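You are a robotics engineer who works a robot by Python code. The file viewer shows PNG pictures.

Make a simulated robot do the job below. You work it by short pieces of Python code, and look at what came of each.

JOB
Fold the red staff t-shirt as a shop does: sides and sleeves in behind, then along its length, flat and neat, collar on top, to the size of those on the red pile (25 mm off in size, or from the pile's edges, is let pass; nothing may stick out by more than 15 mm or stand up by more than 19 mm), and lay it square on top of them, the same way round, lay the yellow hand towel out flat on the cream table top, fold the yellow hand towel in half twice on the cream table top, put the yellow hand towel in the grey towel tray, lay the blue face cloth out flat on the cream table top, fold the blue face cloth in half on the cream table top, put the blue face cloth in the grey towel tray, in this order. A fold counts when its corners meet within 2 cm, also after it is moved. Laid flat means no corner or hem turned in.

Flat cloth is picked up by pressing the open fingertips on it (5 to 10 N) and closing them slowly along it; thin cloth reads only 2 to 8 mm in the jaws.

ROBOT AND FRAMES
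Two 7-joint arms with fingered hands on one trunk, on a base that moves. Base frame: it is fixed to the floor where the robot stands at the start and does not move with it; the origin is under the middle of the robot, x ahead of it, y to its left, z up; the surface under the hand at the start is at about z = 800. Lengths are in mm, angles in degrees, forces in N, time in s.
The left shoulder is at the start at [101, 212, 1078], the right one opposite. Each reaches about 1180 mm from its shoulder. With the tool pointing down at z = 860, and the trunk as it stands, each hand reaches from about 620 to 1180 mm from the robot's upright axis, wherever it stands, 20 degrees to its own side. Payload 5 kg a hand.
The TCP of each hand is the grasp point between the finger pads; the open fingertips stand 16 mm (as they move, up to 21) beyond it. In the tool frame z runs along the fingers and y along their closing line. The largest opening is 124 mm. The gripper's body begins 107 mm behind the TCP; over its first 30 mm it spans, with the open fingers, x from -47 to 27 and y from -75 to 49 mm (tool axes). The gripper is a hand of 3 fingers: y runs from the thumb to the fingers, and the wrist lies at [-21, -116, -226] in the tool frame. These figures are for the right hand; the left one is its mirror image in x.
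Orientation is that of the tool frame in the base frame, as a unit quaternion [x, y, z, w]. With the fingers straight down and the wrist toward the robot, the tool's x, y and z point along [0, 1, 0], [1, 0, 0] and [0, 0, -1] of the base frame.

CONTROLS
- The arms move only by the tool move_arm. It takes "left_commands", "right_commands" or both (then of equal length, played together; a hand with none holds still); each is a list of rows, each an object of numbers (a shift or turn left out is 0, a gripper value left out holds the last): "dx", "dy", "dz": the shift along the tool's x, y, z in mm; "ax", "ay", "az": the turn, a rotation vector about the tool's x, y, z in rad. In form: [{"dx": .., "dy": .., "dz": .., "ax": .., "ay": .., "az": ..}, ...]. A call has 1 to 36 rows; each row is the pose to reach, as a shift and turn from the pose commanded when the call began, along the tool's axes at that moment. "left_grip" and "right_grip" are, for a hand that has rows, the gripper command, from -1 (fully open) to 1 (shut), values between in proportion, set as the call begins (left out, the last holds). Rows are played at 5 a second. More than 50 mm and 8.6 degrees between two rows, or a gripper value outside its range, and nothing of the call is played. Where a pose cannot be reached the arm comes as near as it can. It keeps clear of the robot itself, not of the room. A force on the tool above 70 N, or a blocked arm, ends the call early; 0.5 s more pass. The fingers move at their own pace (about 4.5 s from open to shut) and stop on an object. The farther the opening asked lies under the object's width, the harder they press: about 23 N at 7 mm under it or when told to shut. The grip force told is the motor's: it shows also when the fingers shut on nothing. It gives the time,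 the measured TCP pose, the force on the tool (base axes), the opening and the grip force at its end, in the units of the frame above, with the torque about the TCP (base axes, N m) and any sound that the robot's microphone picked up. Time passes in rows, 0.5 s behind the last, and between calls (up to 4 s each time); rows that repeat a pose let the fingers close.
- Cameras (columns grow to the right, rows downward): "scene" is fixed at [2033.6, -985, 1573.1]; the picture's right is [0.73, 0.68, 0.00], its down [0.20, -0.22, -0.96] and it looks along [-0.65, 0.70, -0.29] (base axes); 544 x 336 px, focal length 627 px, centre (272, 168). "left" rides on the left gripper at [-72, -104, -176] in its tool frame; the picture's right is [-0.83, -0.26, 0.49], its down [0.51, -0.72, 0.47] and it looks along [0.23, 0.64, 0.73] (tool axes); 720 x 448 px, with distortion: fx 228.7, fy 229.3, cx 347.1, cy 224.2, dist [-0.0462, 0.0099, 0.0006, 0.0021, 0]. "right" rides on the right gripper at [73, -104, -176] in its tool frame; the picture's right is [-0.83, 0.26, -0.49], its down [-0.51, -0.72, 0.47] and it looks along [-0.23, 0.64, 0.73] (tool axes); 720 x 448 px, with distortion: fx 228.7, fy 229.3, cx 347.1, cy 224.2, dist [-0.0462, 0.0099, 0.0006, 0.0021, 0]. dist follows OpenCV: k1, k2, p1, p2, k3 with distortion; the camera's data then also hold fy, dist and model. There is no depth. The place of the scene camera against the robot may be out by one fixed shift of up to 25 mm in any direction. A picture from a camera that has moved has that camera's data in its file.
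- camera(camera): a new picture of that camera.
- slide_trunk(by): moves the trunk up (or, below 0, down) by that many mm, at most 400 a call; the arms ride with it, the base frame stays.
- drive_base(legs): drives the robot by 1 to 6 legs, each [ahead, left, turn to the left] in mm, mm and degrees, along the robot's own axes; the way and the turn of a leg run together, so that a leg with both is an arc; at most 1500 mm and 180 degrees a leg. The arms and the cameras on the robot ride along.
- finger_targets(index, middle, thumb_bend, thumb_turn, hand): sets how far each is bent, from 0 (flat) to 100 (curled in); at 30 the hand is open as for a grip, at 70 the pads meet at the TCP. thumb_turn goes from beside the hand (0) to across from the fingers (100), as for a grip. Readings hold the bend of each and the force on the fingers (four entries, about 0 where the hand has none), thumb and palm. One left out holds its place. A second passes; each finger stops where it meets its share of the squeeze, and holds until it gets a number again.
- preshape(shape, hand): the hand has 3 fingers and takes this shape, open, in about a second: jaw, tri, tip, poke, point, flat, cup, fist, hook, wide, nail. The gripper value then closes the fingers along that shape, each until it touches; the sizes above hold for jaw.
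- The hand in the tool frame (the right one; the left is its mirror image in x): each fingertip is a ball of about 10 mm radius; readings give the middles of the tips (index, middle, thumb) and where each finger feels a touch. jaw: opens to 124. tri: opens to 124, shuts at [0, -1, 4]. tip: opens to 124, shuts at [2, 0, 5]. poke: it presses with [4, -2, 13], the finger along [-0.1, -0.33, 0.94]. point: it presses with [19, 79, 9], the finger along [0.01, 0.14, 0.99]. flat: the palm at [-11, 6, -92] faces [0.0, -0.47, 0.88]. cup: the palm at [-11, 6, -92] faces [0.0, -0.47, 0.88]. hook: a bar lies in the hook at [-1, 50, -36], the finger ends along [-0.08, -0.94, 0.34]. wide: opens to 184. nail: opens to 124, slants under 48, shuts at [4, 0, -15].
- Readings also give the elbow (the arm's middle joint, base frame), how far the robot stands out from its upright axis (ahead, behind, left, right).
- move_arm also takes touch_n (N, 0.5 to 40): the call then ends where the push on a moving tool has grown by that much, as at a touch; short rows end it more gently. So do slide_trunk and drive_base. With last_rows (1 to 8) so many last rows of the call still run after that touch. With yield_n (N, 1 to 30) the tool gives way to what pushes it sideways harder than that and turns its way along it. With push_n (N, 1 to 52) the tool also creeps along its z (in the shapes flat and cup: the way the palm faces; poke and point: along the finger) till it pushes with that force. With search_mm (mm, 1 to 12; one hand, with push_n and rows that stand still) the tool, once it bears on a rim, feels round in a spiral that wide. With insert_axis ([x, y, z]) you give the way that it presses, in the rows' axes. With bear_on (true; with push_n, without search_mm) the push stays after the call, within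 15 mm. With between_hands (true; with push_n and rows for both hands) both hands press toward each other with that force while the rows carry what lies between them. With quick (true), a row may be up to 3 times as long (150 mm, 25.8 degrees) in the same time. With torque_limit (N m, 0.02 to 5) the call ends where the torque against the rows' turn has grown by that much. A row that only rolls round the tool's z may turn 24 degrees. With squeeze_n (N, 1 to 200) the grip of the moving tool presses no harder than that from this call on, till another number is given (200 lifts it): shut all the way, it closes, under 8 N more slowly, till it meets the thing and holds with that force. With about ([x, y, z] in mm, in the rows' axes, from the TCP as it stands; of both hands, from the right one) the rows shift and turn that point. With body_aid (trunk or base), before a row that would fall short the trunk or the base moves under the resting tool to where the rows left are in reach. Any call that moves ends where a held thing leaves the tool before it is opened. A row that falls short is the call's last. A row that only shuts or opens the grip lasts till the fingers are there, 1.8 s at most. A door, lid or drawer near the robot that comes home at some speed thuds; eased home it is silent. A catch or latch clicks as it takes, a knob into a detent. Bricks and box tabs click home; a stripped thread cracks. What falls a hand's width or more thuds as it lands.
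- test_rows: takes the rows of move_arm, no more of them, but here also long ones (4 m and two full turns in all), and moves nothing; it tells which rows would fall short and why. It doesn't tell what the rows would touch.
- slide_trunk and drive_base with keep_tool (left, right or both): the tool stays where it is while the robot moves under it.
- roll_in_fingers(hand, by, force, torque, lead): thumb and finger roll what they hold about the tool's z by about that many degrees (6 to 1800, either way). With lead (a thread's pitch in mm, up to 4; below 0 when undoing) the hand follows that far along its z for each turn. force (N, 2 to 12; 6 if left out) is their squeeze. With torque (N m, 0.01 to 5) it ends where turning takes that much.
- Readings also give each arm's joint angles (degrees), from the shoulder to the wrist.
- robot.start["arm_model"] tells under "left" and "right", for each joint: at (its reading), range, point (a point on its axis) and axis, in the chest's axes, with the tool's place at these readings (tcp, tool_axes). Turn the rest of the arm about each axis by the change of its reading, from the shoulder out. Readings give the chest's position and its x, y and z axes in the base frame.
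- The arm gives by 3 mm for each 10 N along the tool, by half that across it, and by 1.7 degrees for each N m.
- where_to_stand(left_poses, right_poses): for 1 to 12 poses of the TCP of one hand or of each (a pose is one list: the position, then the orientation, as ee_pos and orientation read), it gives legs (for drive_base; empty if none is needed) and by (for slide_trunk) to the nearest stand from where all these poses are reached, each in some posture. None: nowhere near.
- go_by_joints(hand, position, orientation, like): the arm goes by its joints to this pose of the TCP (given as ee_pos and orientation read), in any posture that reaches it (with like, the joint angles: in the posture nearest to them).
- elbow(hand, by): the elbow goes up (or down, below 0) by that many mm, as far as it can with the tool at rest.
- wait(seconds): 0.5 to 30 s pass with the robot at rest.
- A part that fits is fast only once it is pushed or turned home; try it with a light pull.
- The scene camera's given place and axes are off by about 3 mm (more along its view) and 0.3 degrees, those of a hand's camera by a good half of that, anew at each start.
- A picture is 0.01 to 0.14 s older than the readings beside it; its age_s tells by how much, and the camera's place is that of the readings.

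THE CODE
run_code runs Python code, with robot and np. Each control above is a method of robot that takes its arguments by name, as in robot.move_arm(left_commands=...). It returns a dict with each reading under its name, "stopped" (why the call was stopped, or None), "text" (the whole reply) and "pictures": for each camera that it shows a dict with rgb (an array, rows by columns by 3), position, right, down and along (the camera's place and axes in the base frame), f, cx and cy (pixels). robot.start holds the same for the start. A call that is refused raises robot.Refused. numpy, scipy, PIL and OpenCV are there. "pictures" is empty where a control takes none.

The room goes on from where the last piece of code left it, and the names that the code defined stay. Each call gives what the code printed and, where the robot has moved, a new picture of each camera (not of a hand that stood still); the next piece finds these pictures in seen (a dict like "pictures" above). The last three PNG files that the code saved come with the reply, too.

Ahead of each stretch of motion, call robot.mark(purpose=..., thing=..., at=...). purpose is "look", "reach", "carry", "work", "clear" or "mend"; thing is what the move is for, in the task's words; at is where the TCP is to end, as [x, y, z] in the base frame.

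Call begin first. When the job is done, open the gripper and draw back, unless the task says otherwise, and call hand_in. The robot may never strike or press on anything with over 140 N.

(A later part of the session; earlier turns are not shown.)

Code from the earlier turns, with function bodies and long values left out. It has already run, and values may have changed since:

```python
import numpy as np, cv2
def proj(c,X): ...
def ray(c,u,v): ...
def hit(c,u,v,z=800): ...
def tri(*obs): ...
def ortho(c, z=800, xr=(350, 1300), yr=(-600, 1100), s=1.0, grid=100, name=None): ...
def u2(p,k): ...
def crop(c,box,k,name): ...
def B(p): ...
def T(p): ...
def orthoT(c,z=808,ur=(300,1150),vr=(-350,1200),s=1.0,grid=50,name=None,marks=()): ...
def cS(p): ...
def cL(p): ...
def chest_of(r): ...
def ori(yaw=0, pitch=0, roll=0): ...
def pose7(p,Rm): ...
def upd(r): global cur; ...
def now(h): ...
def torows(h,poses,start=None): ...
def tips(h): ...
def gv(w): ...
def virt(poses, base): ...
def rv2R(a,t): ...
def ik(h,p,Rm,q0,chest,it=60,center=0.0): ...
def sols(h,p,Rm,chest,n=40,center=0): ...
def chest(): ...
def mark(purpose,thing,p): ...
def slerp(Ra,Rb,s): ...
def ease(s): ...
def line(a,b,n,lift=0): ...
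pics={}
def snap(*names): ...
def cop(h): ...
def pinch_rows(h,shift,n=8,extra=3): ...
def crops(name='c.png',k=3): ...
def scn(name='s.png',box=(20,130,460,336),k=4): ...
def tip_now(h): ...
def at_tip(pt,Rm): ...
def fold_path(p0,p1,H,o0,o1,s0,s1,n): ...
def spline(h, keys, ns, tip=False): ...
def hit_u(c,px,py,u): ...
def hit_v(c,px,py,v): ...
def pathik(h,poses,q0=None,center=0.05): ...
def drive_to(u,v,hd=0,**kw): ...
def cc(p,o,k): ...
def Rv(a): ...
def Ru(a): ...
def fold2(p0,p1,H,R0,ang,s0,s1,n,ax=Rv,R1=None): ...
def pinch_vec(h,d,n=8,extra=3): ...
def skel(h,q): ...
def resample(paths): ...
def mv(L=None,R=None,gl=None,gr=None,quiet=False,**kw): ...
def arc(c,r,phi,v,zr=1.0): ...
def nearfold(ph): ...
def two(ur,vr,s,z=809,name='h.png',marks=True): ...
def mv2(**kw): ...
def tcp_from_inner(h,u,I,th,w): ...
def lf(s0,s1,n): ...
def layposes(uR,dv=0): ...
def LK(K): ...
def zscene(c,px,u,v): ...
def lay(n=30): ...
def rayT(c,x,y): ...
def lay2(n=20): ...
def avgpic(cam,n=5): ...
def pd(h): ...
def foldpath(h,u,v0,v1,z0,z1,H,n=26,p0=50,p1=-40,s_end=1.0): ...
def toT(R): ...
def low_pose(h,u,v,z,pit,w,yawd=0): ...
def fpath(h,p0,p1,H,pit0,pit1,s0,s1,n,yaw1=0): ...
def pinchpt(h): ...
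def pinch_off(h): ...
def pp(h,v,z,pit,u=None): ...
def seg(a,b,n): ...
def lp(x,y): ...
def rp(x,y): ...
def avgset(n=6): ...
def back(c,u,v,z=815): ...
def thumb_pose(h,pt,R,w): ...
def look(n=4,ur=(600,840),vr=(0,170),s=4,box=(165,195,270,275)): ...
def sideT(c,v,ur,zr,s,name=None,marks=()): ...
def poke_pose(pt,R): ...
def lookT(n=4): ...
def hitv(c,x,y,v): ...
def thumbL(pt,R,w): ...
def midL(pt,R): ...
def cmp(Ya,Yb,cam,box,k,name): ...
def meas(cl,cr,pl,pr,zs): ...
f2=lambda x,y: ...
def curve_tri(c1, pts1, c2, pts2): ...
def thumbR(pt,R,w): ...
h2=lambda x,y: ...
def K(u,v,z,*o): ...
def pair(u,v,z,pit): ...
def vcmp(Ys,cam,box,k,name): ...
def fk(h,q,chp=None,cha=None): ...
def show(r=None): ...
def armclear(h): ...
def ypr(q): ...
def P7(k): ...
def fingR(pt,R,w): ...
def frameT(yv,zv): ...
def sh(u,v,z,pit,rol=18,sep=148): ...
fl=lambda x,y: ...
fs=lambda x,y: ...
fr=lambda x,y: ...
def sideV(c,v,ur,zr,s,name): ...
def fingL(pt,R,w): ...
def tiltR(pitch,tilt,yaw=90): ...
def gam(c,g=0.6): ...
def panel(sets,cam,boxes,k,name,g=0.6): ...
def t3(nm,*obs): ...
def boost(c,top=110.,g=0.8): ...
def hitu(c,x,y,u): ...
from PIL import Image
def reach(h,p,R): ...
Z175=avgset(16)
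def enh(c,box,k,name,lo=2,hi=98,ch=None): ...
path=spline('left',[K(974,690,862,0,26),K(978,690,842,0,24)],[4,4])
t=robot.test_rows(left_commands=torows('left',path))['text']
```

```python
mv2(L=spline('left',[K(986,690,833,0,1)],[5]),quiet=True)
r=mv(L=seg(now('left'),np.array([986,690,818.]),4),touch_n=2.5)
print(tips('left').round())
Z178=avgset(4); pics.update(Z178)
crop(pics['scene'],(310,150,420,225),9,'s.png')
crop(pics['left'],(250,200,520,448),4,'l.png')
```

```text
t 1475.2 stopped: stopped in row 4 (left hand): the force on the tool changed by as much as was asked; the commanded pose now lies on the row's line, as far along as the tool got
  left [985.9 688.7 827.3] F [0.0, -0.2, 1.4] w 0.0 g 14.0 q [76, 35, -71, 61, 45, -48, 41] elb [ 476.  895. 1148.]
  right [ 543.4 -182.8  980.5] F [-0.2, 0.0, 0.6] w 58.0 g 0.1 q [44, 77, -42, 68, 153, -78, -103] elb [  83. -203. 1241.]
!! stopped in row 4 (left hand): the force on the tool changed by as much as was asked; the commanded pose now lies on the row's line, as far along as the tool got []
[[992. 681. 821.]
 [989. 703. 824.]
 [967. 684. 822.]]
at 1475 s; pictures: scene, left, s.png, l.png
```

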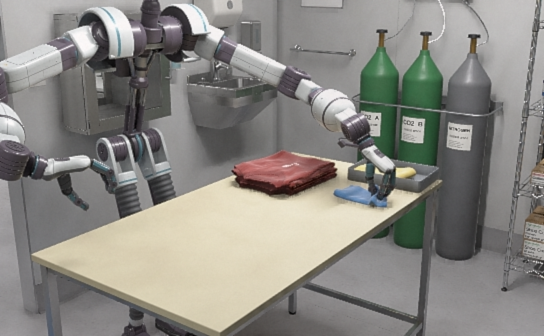

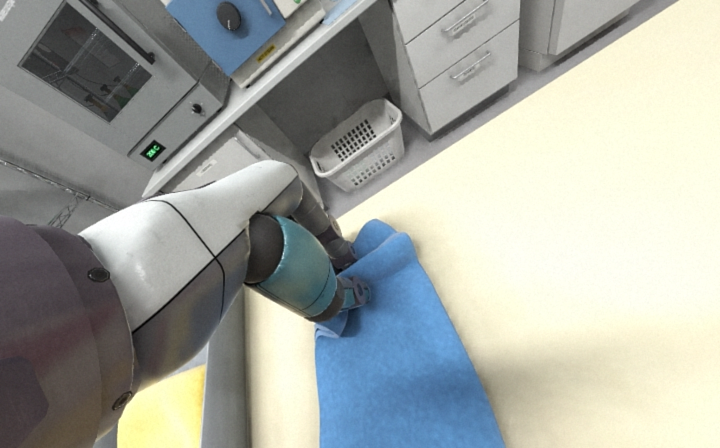

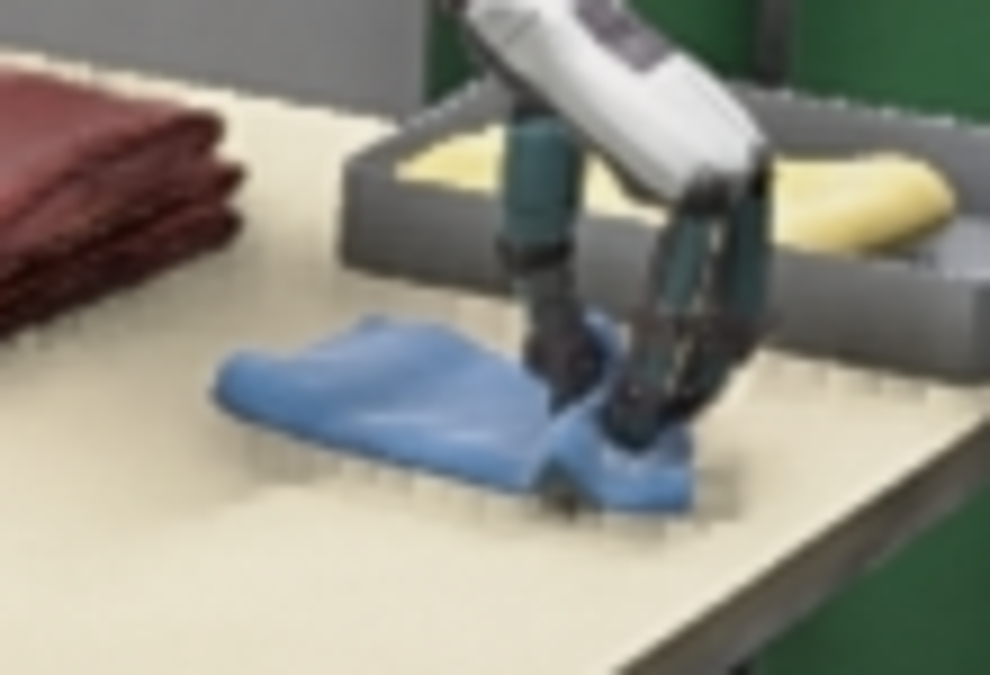

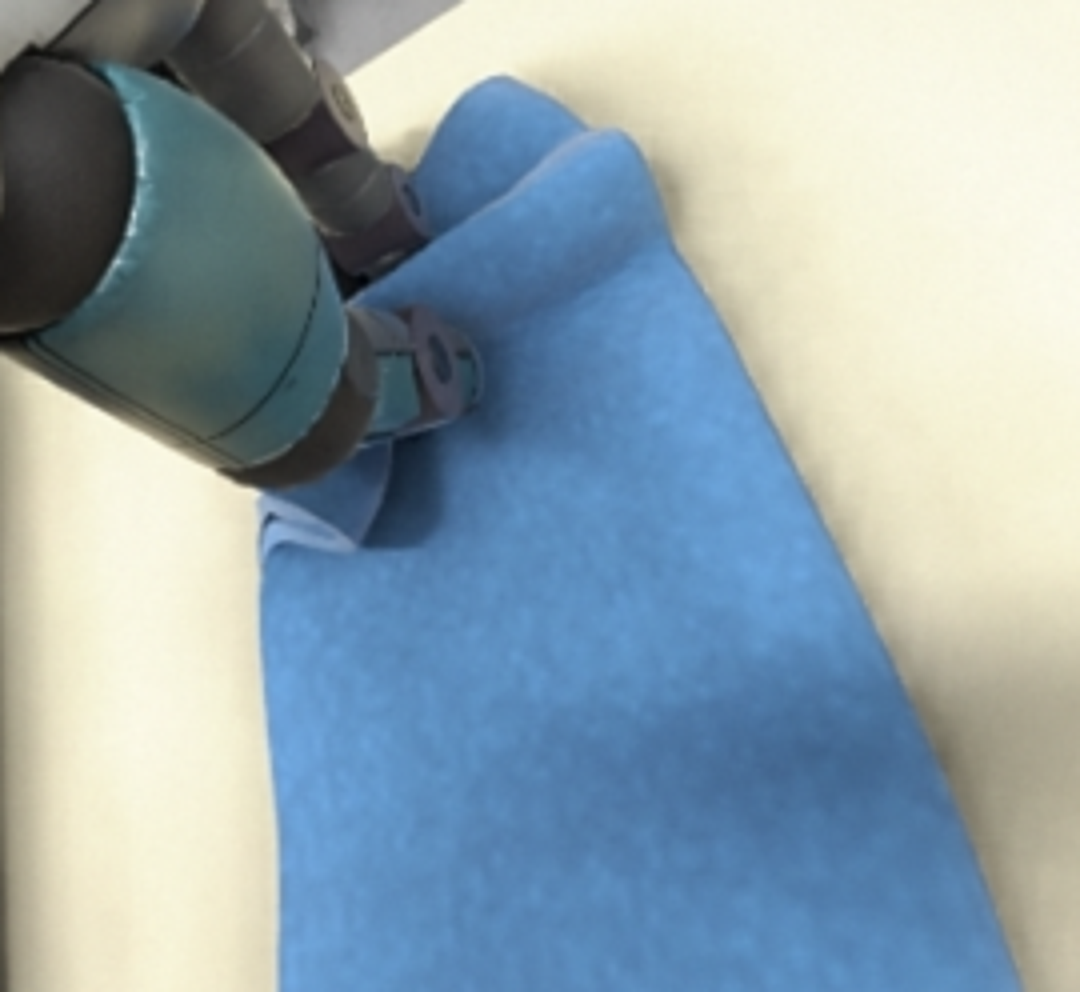

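```python
mv2(L=[now('left')]*3,push_n=4,quiet=True)
mv2(L=[now('left')]*14,gl=gv(62),push_n=4)
print(tips('left').round())
mark('clear','blue face cloth',(985,700,900))
mv2(L=spline('left',[K(986,689,850,0,1),K(975,725,905,0,2)],[3,4]))
Z179=avgset(5); pics.update(Z179)
crop(pics['scene'],(310,150,420,225),9,'s.png')
crop(pics['left'],(250,200,520,448),4,'l.png')
orthoT(pics['left'],z=812,ur=(780,1090),vr=(590,830),s=3.5,name='o.png')
```

```text
t 1479.6 stopped: None
  left [986.3 689.3 823.4] F [1.0, 0.1, 4.1] w 44.1 g 0.0 q [75, 35, -71, 60, 44, -47, 41] elb [ 476.  893. 1146.]
  right [ 543.  -183.1  980.8] F [-0.2, -0.2, 0.4] w 58.0 g 0.0 q [44, 77, -42, 68, 153, -78, -103] elb [  83. -203. 1241.]
[[1019.  681.  819.]
 [1022.  704.  820.]
 [ 959.  689.  820.]]
t 1481.5 stopped: None
  left [975.  725.  902.8] F [0.6, 0.0, -1.3] w 59.7 g 0.0 q [78, 42, -69, 70, 47, -52, 40] elb [ 459.  945. 1179.]
  right [ 543.6 -183.1  980.5] F [-0.1, 0.2, 0.6] w 58.0 g 0.1 q [44, 77, -42, 68, 153, -78, -103] elb [  83. -203. 1241.]
at 1481 s; pictures: scene, left, s.png, l.png, o.png
```

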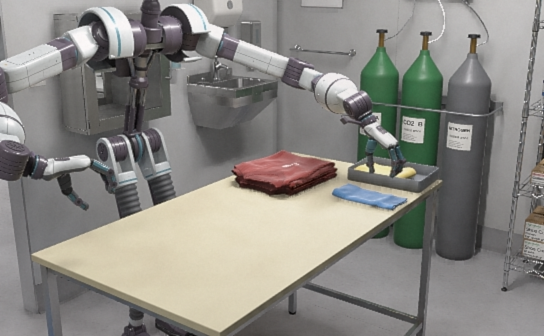

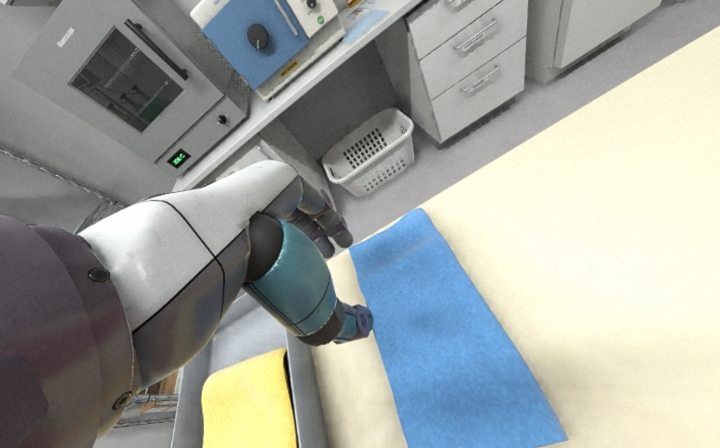

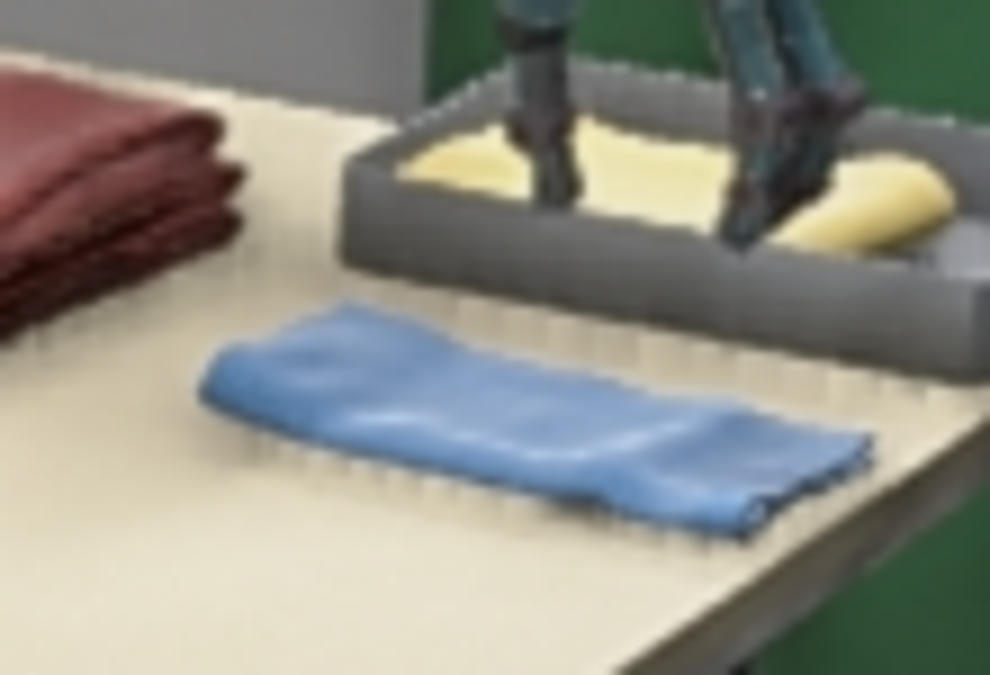

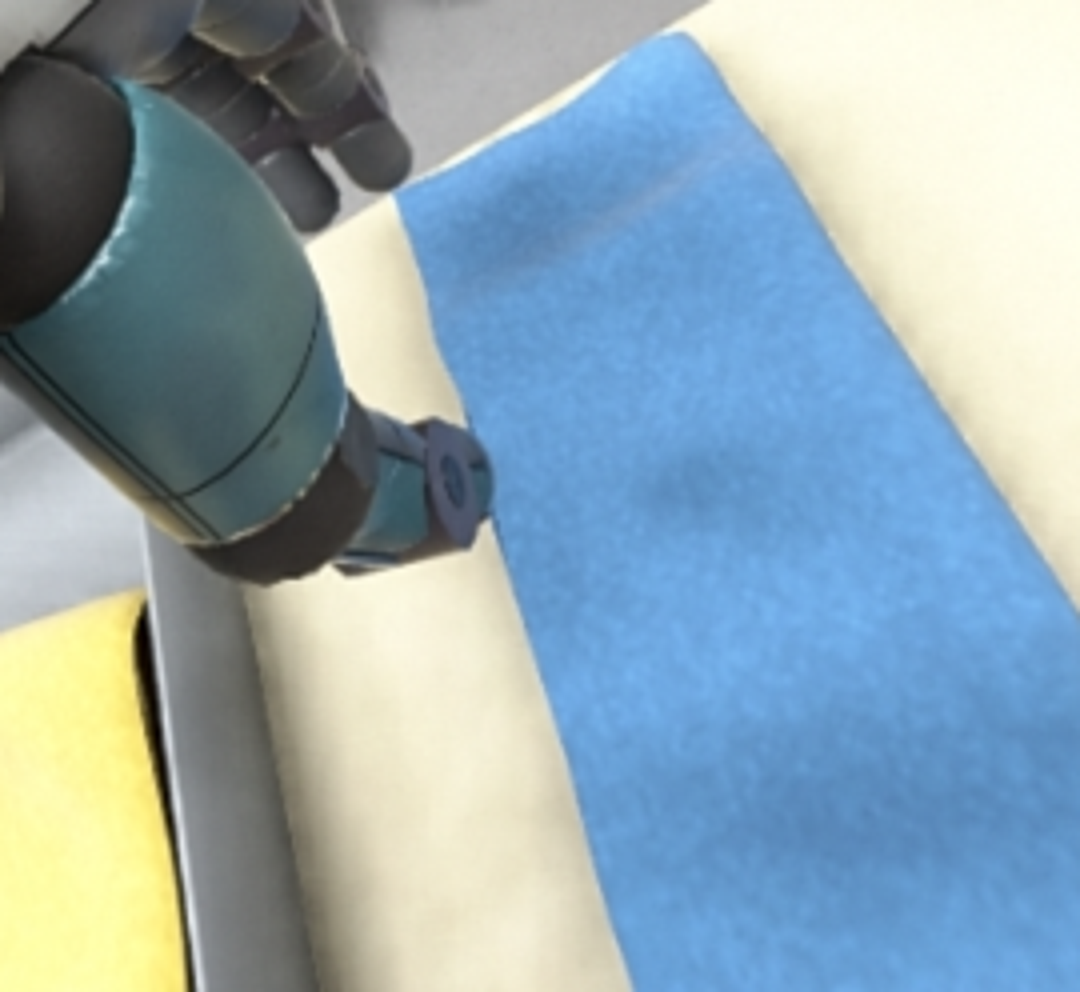

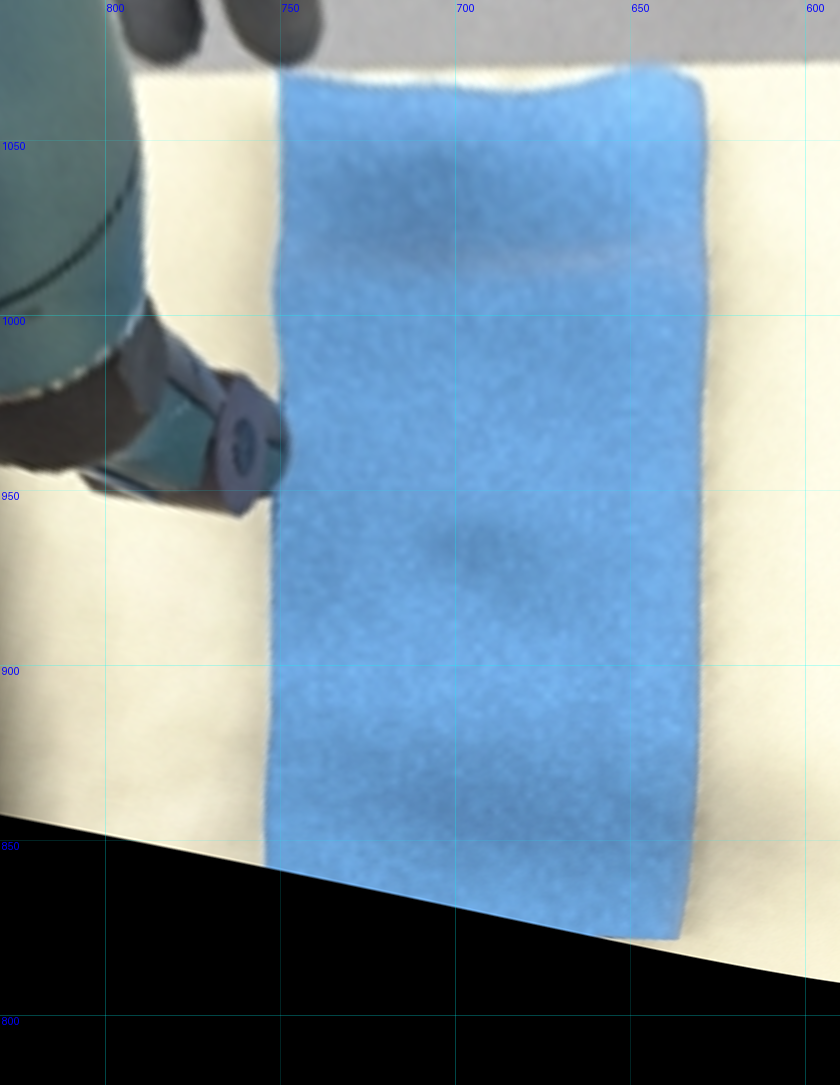

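```python
def campose(h,p,R):
    c=dict(pics[h]); p0,R0=now(h)
    M=R@R0.T
    c['position']=B(np.array(p,float))+M@(np.array(c['position'])-B(p0))
    for k in('right','down','along'): c[k]=M@np.array(c[k])
    return c
for k_ in [K(850,800,900,-50,30),K(850,820,890,-50,35),K(840,830,890,-40,35),K(860,810,890,-60,35)]:
    c=campose('left',*k_)
    print(T(c['position']).round(),[proj(c,B(np.array(x,float))).round().tolist() for x in [(820,754,810),(822,636,815),(900,752,810),(1068,750,810)]],reach('left',*k_)[0])
```

```text
[ 680.  891. 1001.] [[435.0, 300.0], [461.0, 227.0], [381.0, 292.0], [317.0, 283.0]] True
[675. 917. 975.] [[440.0, 285.0], [467.0, 220.0], [387.0, 282.0], [325.0, 280.0]] True
[651. 895. 975.] [[444.0, 281.0], [485.0, 215.0], [396.0, 272.0], [342.0, 263.0]] True
[704. 936. 975.] [[439.0, 287.0], [451.0, 225.0], [381.0, 292.0], [309.0, 298.0]] True
at 1481 s; pictures: scene
```

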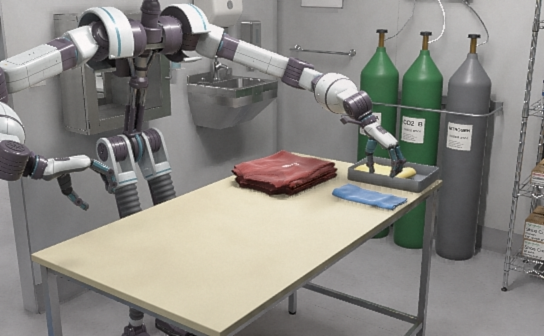

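```python
path=spline('left',[K(915,765,915,-25,16),K(860,805,903,-55,33)],[5,5])
t=robot.test_rows(left_commands=torows('left',path))['text']; print(t[:200])
if t.startswith('every'):
    mark('look','blue face cloth',(860,805,903))
    mv2(L=path)
    print(armclear('left'))
    Z180=avgset(12); pics.update(Z180)
    crop(pics['left'],(370,200,490,320),8,'l.png')
    orthoT(pics['left'],z=808,ur=(780,960),vr=(600,800),s=5,name='o.png',grid=20)
```

```text
every row is in reach
left fingertips at the last pose, as now bent (base frame): [[771.0, 875.0, 920.0], [787.0, 891.0, 921.0], [730.0, 931.0, 878.0]]
t 1484.1 stopped: None
  left [859.5 805.6 903.4] F [-0.1, 0.0, -2.0] w 59.9 g 0.1 q [49, 54, -37, 70, 131, -45, -82] elb [ 316. 1039. 1108.]
  right [ 543.5 -183.   980.9] F [-0.2, 0.0, 0.7] w 58.0 g 0.2 q [44, 77, -42, 68, 153, -78, -103] elb [  83. -203. 1242.]
[([316.0, 1039.0], 1048), ([468.0, 1024.0], 1009), ([555.0, 1016.0], 993), ([629.0, 1009.0], 987), ([750.0, 997.0], 975)]
at 1484 s; pictures: scene, left, l.png, o.png
```

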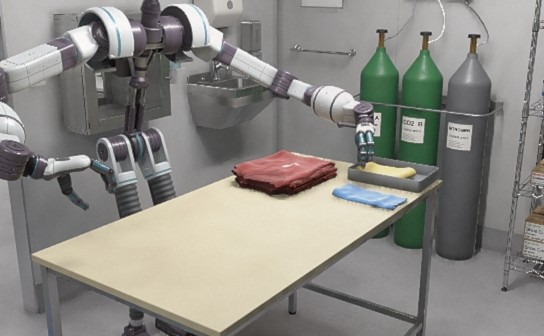

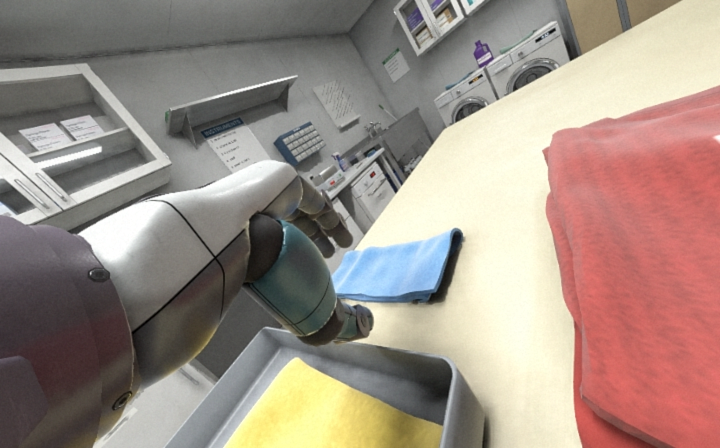

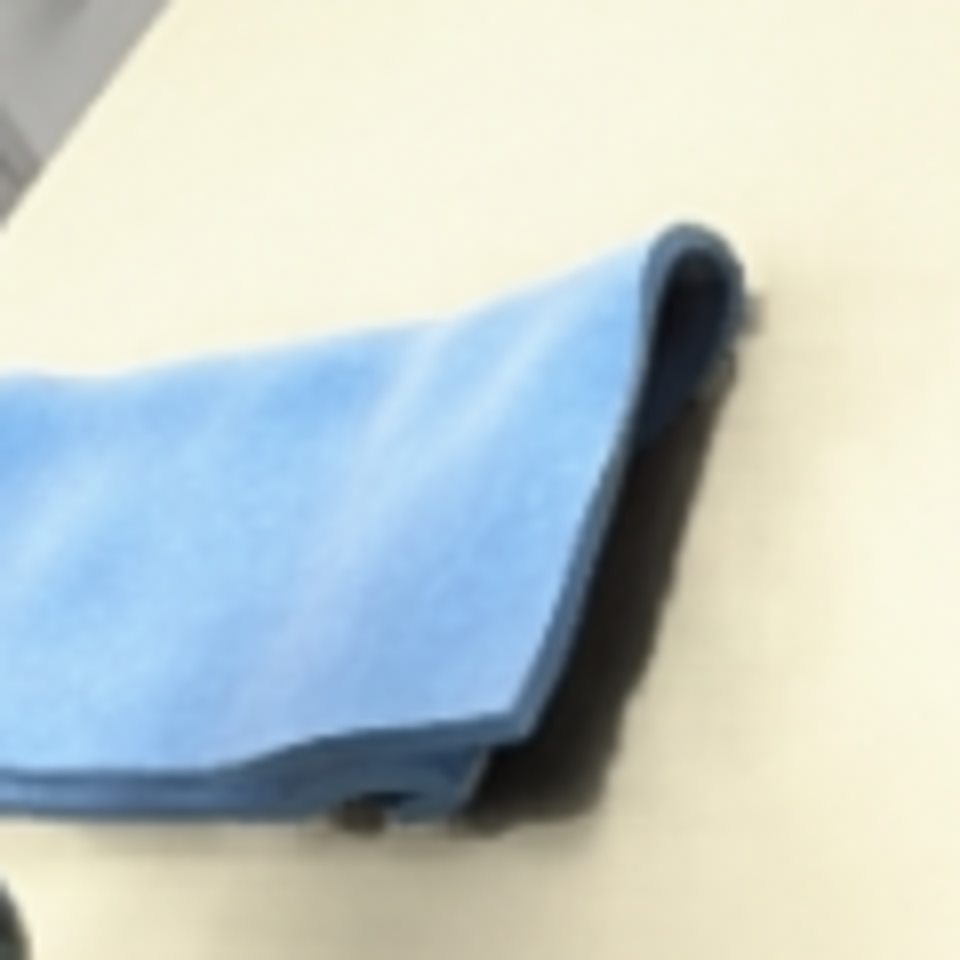

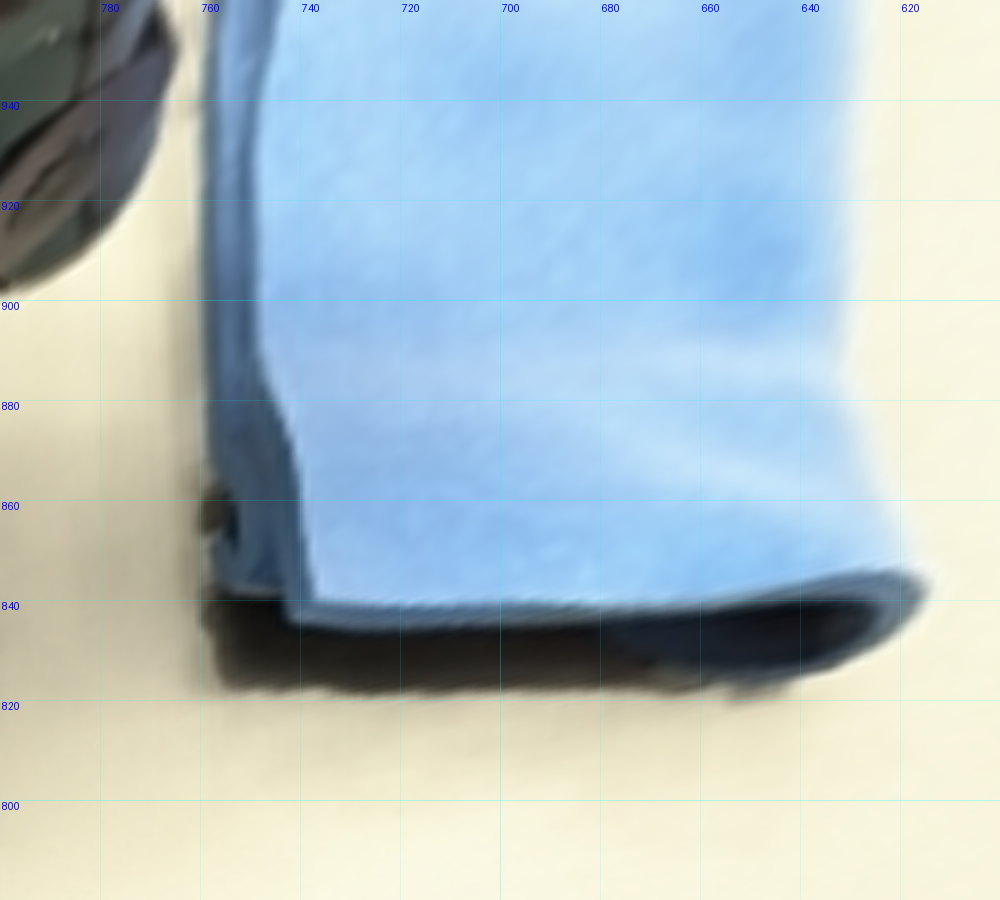

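```python
R_=ori(0,1); w=58
pA,_=fingL((1045,699,820),R_,w); print(pA.round(1),reach('left',pA,R_)[0])
for y in(-90,-80,-70):
    print(y,[reach('left',*K(u,v,z,y,p))[0] for (u,v,z,p) in[(860,890,1060,3),(860,880,1020,3),(860,820,985,6),(860,735,905,10),(860,660,866,14),(860,640,842,24),(860,630,824,1)]])
```

```text
[1005.6  695.5  824.1] True
-90 [True, True, True, True, True, True, True]
-80 [True, True, True, True, True, True, True]
-70 [True, True, True, True, True, True, True]
at 1484 s; pictures: scene
```

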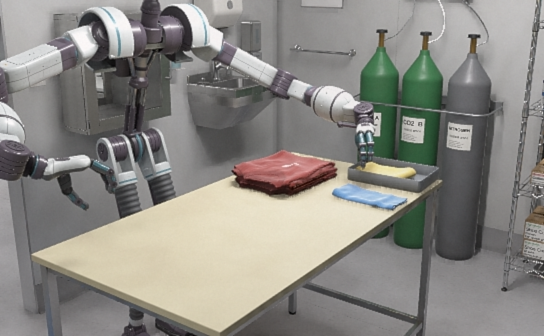

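```python
path=spline('left',[K(930,755,905,-25,16),(pA+[-6,4,40],ori(-3,2)),(pA+[0,0,12],R_)],[5,5,3])
t=robot.test_rows(left_commands=torows('left',path+[(pA,R_)]))['text']; print(t[:200])
if t.startswith('every'):
    mark('reach','blue face cloth',pA)
    mv2(L=path,gl=gv(58))
    tp=tips('left'); print(armclear('left'),tp.round())
    Z181=avgset(4); pics.update(Z181)
    orthoT(pics['left'],z=813,ur=(900,1100),vr=(600,800),s=4,name='o.png',marks=[tuple(x[:2]) for x in tp])
```

```text
every row is in reach
left fingertips at the last pose, as now bent (base frame): [[951.0, 813.0, 819.0], [948.0, 836.0, 820.0], [870.0, 811.0, 820.0]]
t 1487.5 stopped: None
  left [1005.9  695.2  835.7] F [0.5, -0.3, -1.2] w 58.5 g 0.1 q [77, 33, -70, 56, 47, -47, 37] elb [ 486.  880. 1152.]
  right [ 543.5 -183.   980.9] F [-0.2, 0.1, 0.6] w 58.0 g 0.1 q [44, 77, -42, 68, 153, -78, -102] elb [  83. -203. 1242.]
[([486.0, 880.0], 1092), ([626.0, 823.0], 1048), ([706.0, 790.0], 1029), ([775.0, 762.0], 1020), ([887.0, 716.0], 1004)] [[1044.  687.  832.]
 [1045.  711.  833.]
 [ 966.  695.  832.]]
at 1488 s; pictures: scene, left, o.png
```

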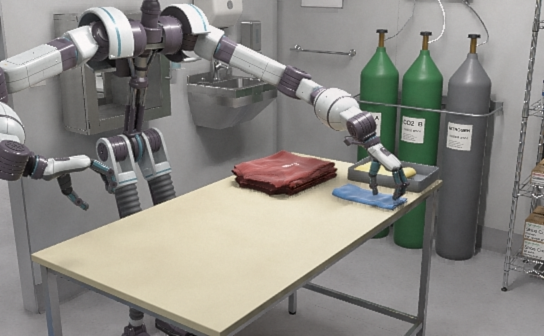

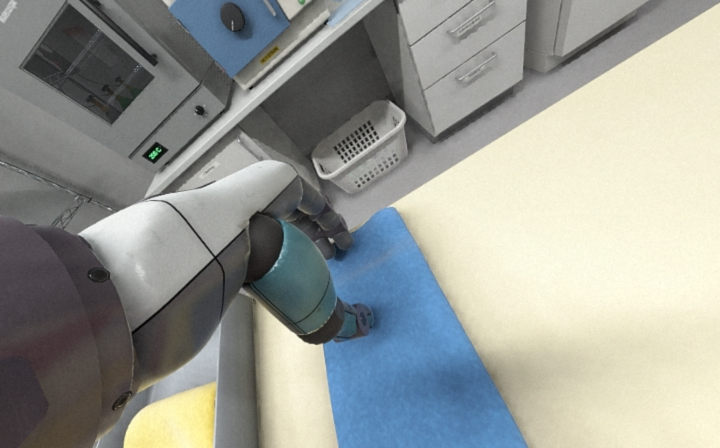

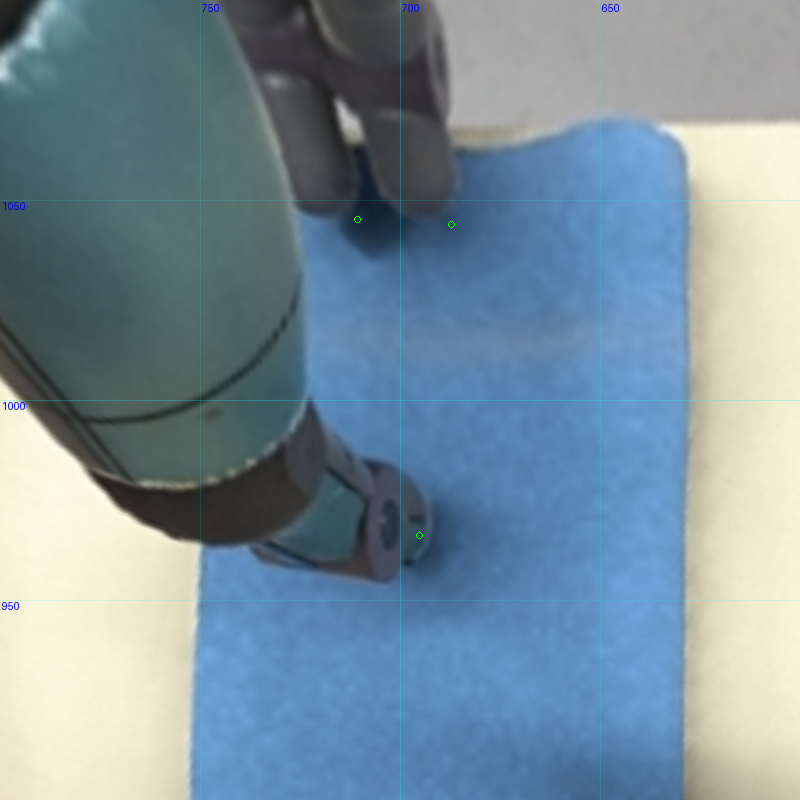

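```python
r=mv(L=seg(now('left'),np.array([1004,695.5,818.]),4),touch_n=2.5,quiet=True)
mv2(L=[now('left')]*5,push_n=6,quiet=True)
mv2(L=[now('left')]*12,gl=1,push_n=7)
print(pd('left'),tips('left').round())
Z182=avgset(4); pics.update(Z182)
crop(pics['scene'],(310,150,420,225),9,'s.png')
crop(pics['left'],(250,170,530,448),4,'l.png')
```

```text
!! stopped in row 4 (left hand): the force on the tool changed by as much as was asked; the commanded pose now lies on the row's line, as far along as the tool got []
t 1495.6 stopped: None
  left [1004.9  695.   824. ] F [-0.4, 0.6, 7.0] w 0.9 g 13.5 q [76, 33, -70, 55, 46, -46, 37] elb [ 485.  876. 1146.]
  right [ 542.8 -183.2  981.1] F [-0.1, 0.0, 0.5] w 58.0 g 0.1 q [44, 77, -42, 68, 153, -78, -103] elb [  83. -203. 1241.]
[27.6 32.3] [[1012.  687.  818.]
 [1014.  710.  819.]
 [ 986.  695.  820.]]
at 1496 s; pictures: scene, left, s.png, l.png
```

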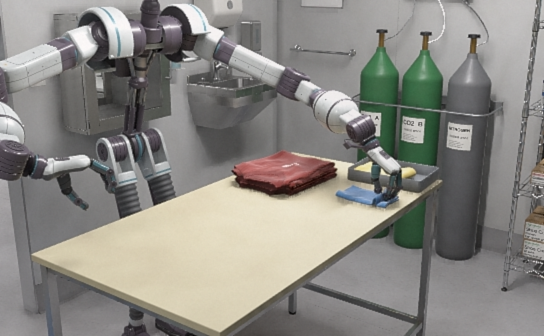

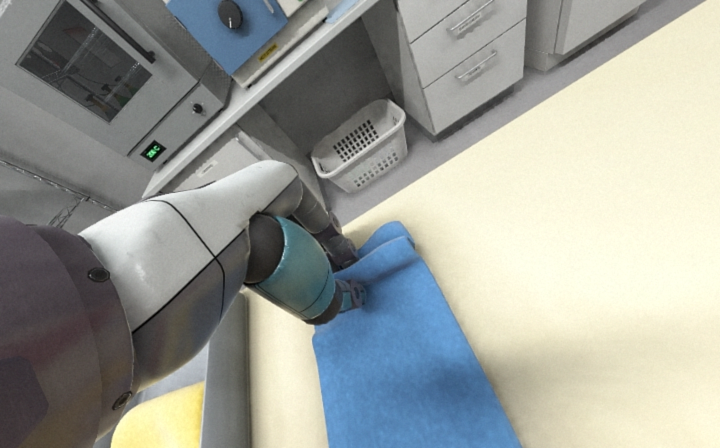

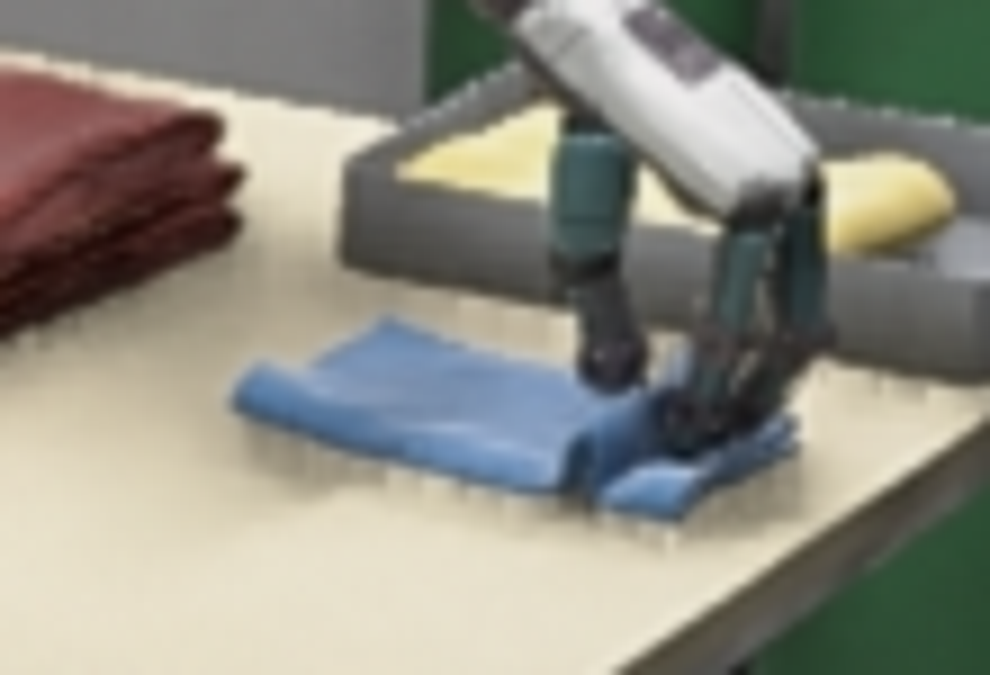

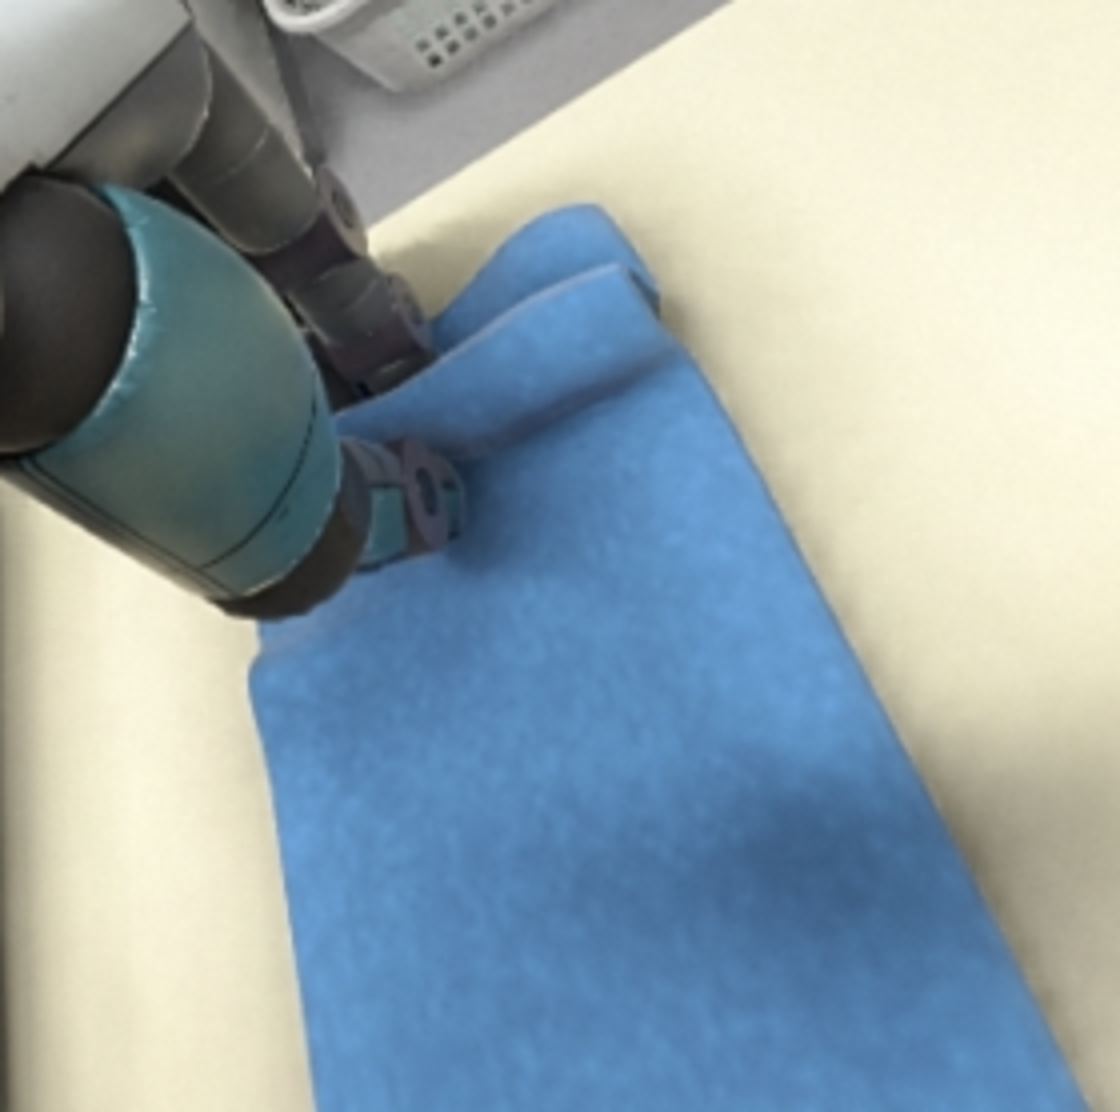

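```python
path=spline('left',[K(1002,695,852,0,1),K(965,700,950,-3,2),K(915,730,1050,-22,3),K(875,820,1066,-62,3),K(865,880,1060,-86,3)],[3,5,5,5,5])
t=robot.test_rows(left_commands=torows('left',path))['text']; print(t[:200])
if t.startswith('every'):
    mark('mend','blue face cloth',(865,880,1060))
    mv2(L=path)
    print(pd('left'))
    Z183=avgset(10); Z183=avgset(10); pics.update(Z183)
    crop(pics['scene'],(350,100,420,185),11,'s.png')
    enh(pics['scene'],(355,115,410,175),14,'s2.png')
    crop(pics['left'],(270,200,470,400),5,'l.png')
```

```text
every row is in reach
left fingertips at the last pose, as now bent (base frame): [[742.0, 973.0, 1050.0], [765.0, 977.0, 1051.0], [745.0, 1001.0, 1051.0]]
t 1500.8 stopped: None
  left [ 865.5  881.  1055.7] F [0.2, -0.2, -1.6] w 0.8 g 14.0 q [85, 51, -57, 53, 109, -90, -81] elb [ 437. 1003. 1246.]
  right [ 543.4 -183.2  980.9] F [-0.3, -0.2, 0.3] w 58.0 g 0.0 q [44, 77, -42, 68, 153, -78, -102] elb [  83. -204. 1241.]
[26.2 30.6]
at 1502 s; pictures: scene, left, s.png, s2.png, l.png
```

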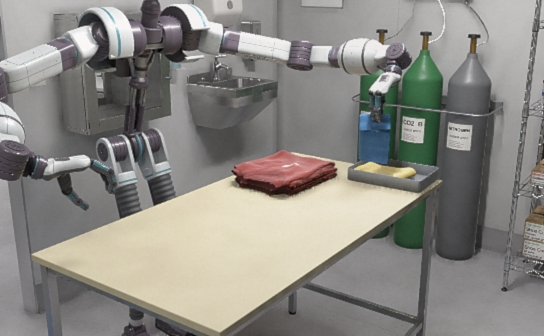

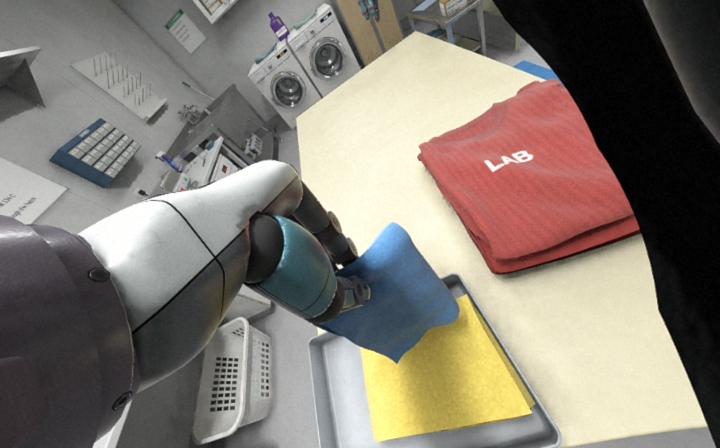

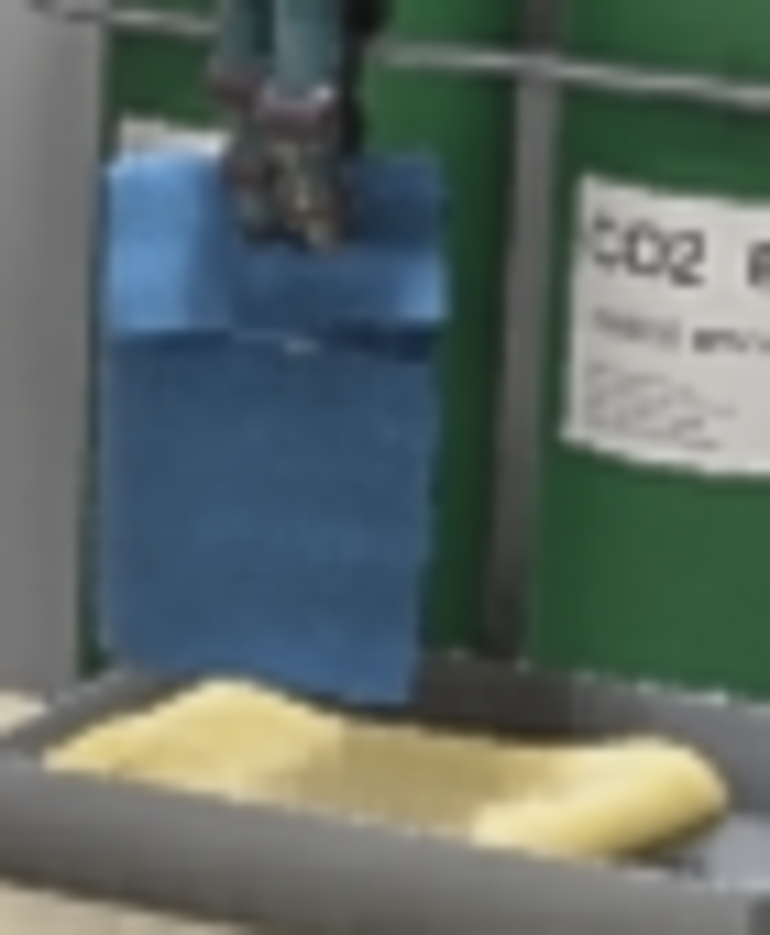

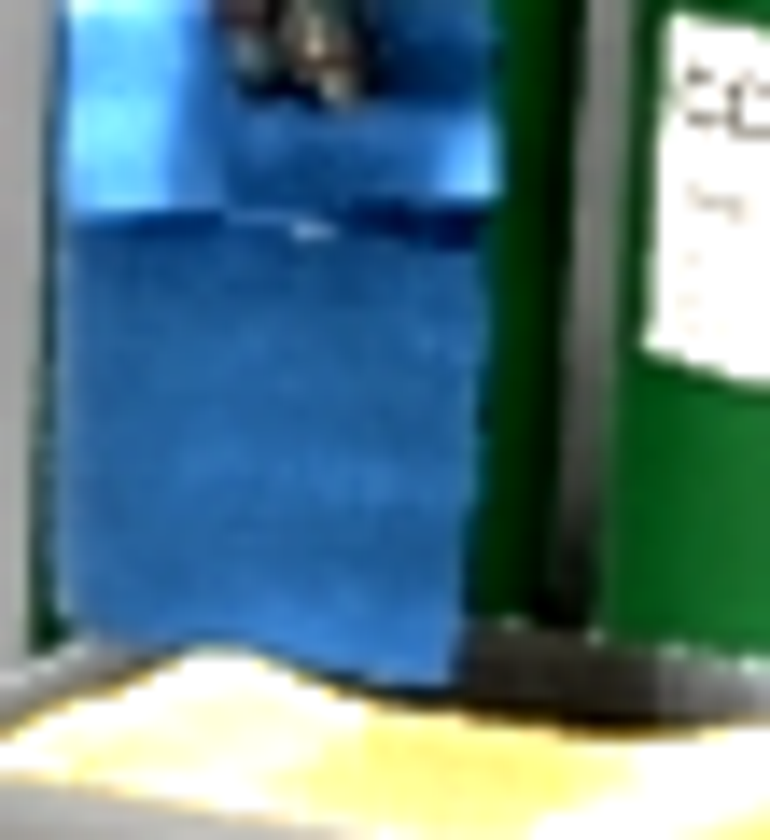

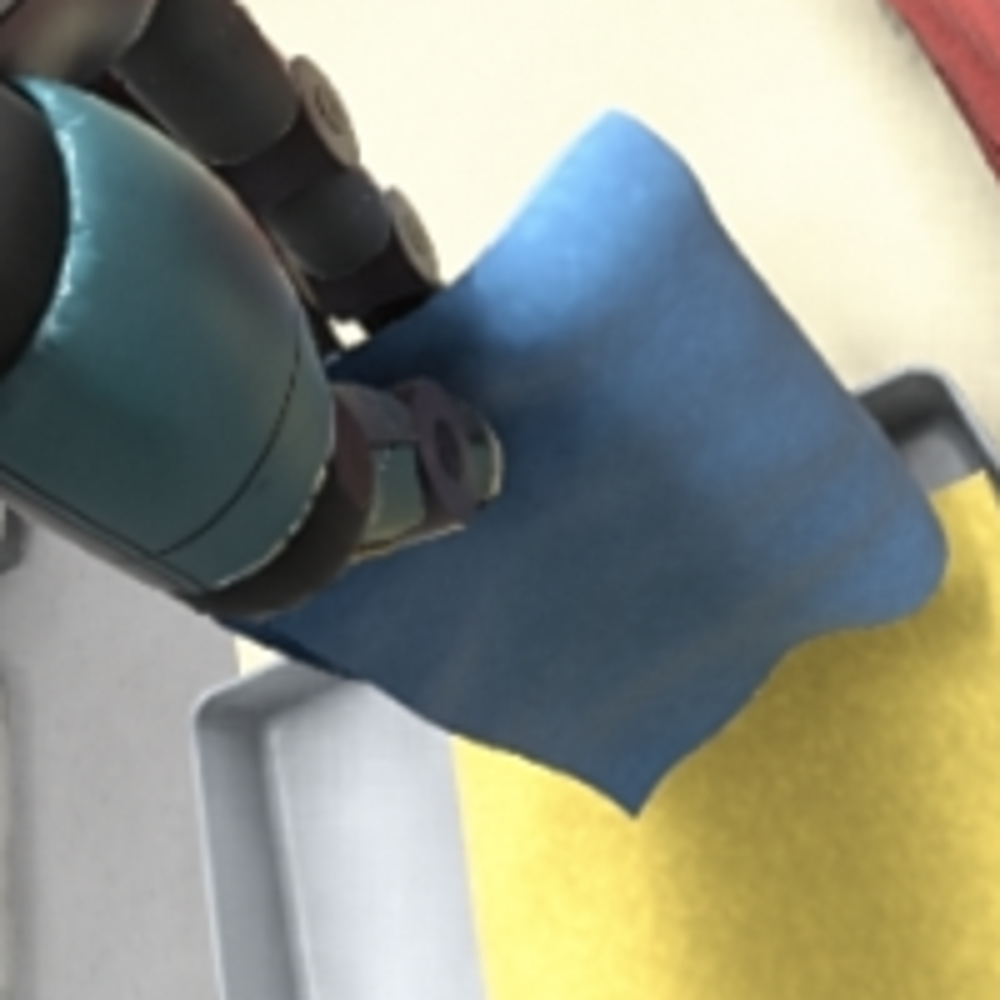

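```python
y=-86
path=spline('left',[K(865,862,1018,y,3),K(865,815,998,y,4),K(865,775,960,y,7),K(865,740,912,y,10),K(865,708,870,y,14),K(868,592,866,y,16)],[4,4,4,4,4,7])
t=robot.test_rows(left_commands=torows('left',path+[K(868,580,862,y,26),K(868,576,842,y,24),K(868,568,824,y,1)]))['text']; print(t[:200])
if t.startswith('every'):
    mark('work','blue face cloth',(868,568,824))
    mv2(L=path)
    print(pd('left'),armclear('left'))
    Z184=avgset(6); pics.update(Z184)
    crop(pics['scene'],(290,150,410,230),8,'s.png')
    crop(pics['left'],(250,200,520,448),4,'l.png')
```

```text
every row is in reach
left fingertips at the last pose, as now bent (base frame): [[785.0, 663.0, 818.0], [807.0, 669.0, 820.0], [784.0, 689.0, 819.0]]
t 1507.8 stopped: None
  left [869.  591.5 866.1] F [0.0, -0.1, -1.7] w 0.8 g 13.6 q [70, 35, -57, 57, 113, -66, -80] elb [ 460.  897. 1121.]
  right [ 543.4 -183.1  980.7] F [-0.2, -0.1, 0.4] w 58.0 g 0.0 q [44, 77, -42, 68, 153, -78, -102] elb [  83. -203. 1241.]
[26.5 30. ] [([461.0, 897.0], 1061), ([607.0, 851.0], 1025), ([690.0, 824.0], 1011), ([761.0, 802.0], 1006), ([878.0, 765.0], 997)]
at 1508 s; pictures: scene, left, s.png, l.png
```

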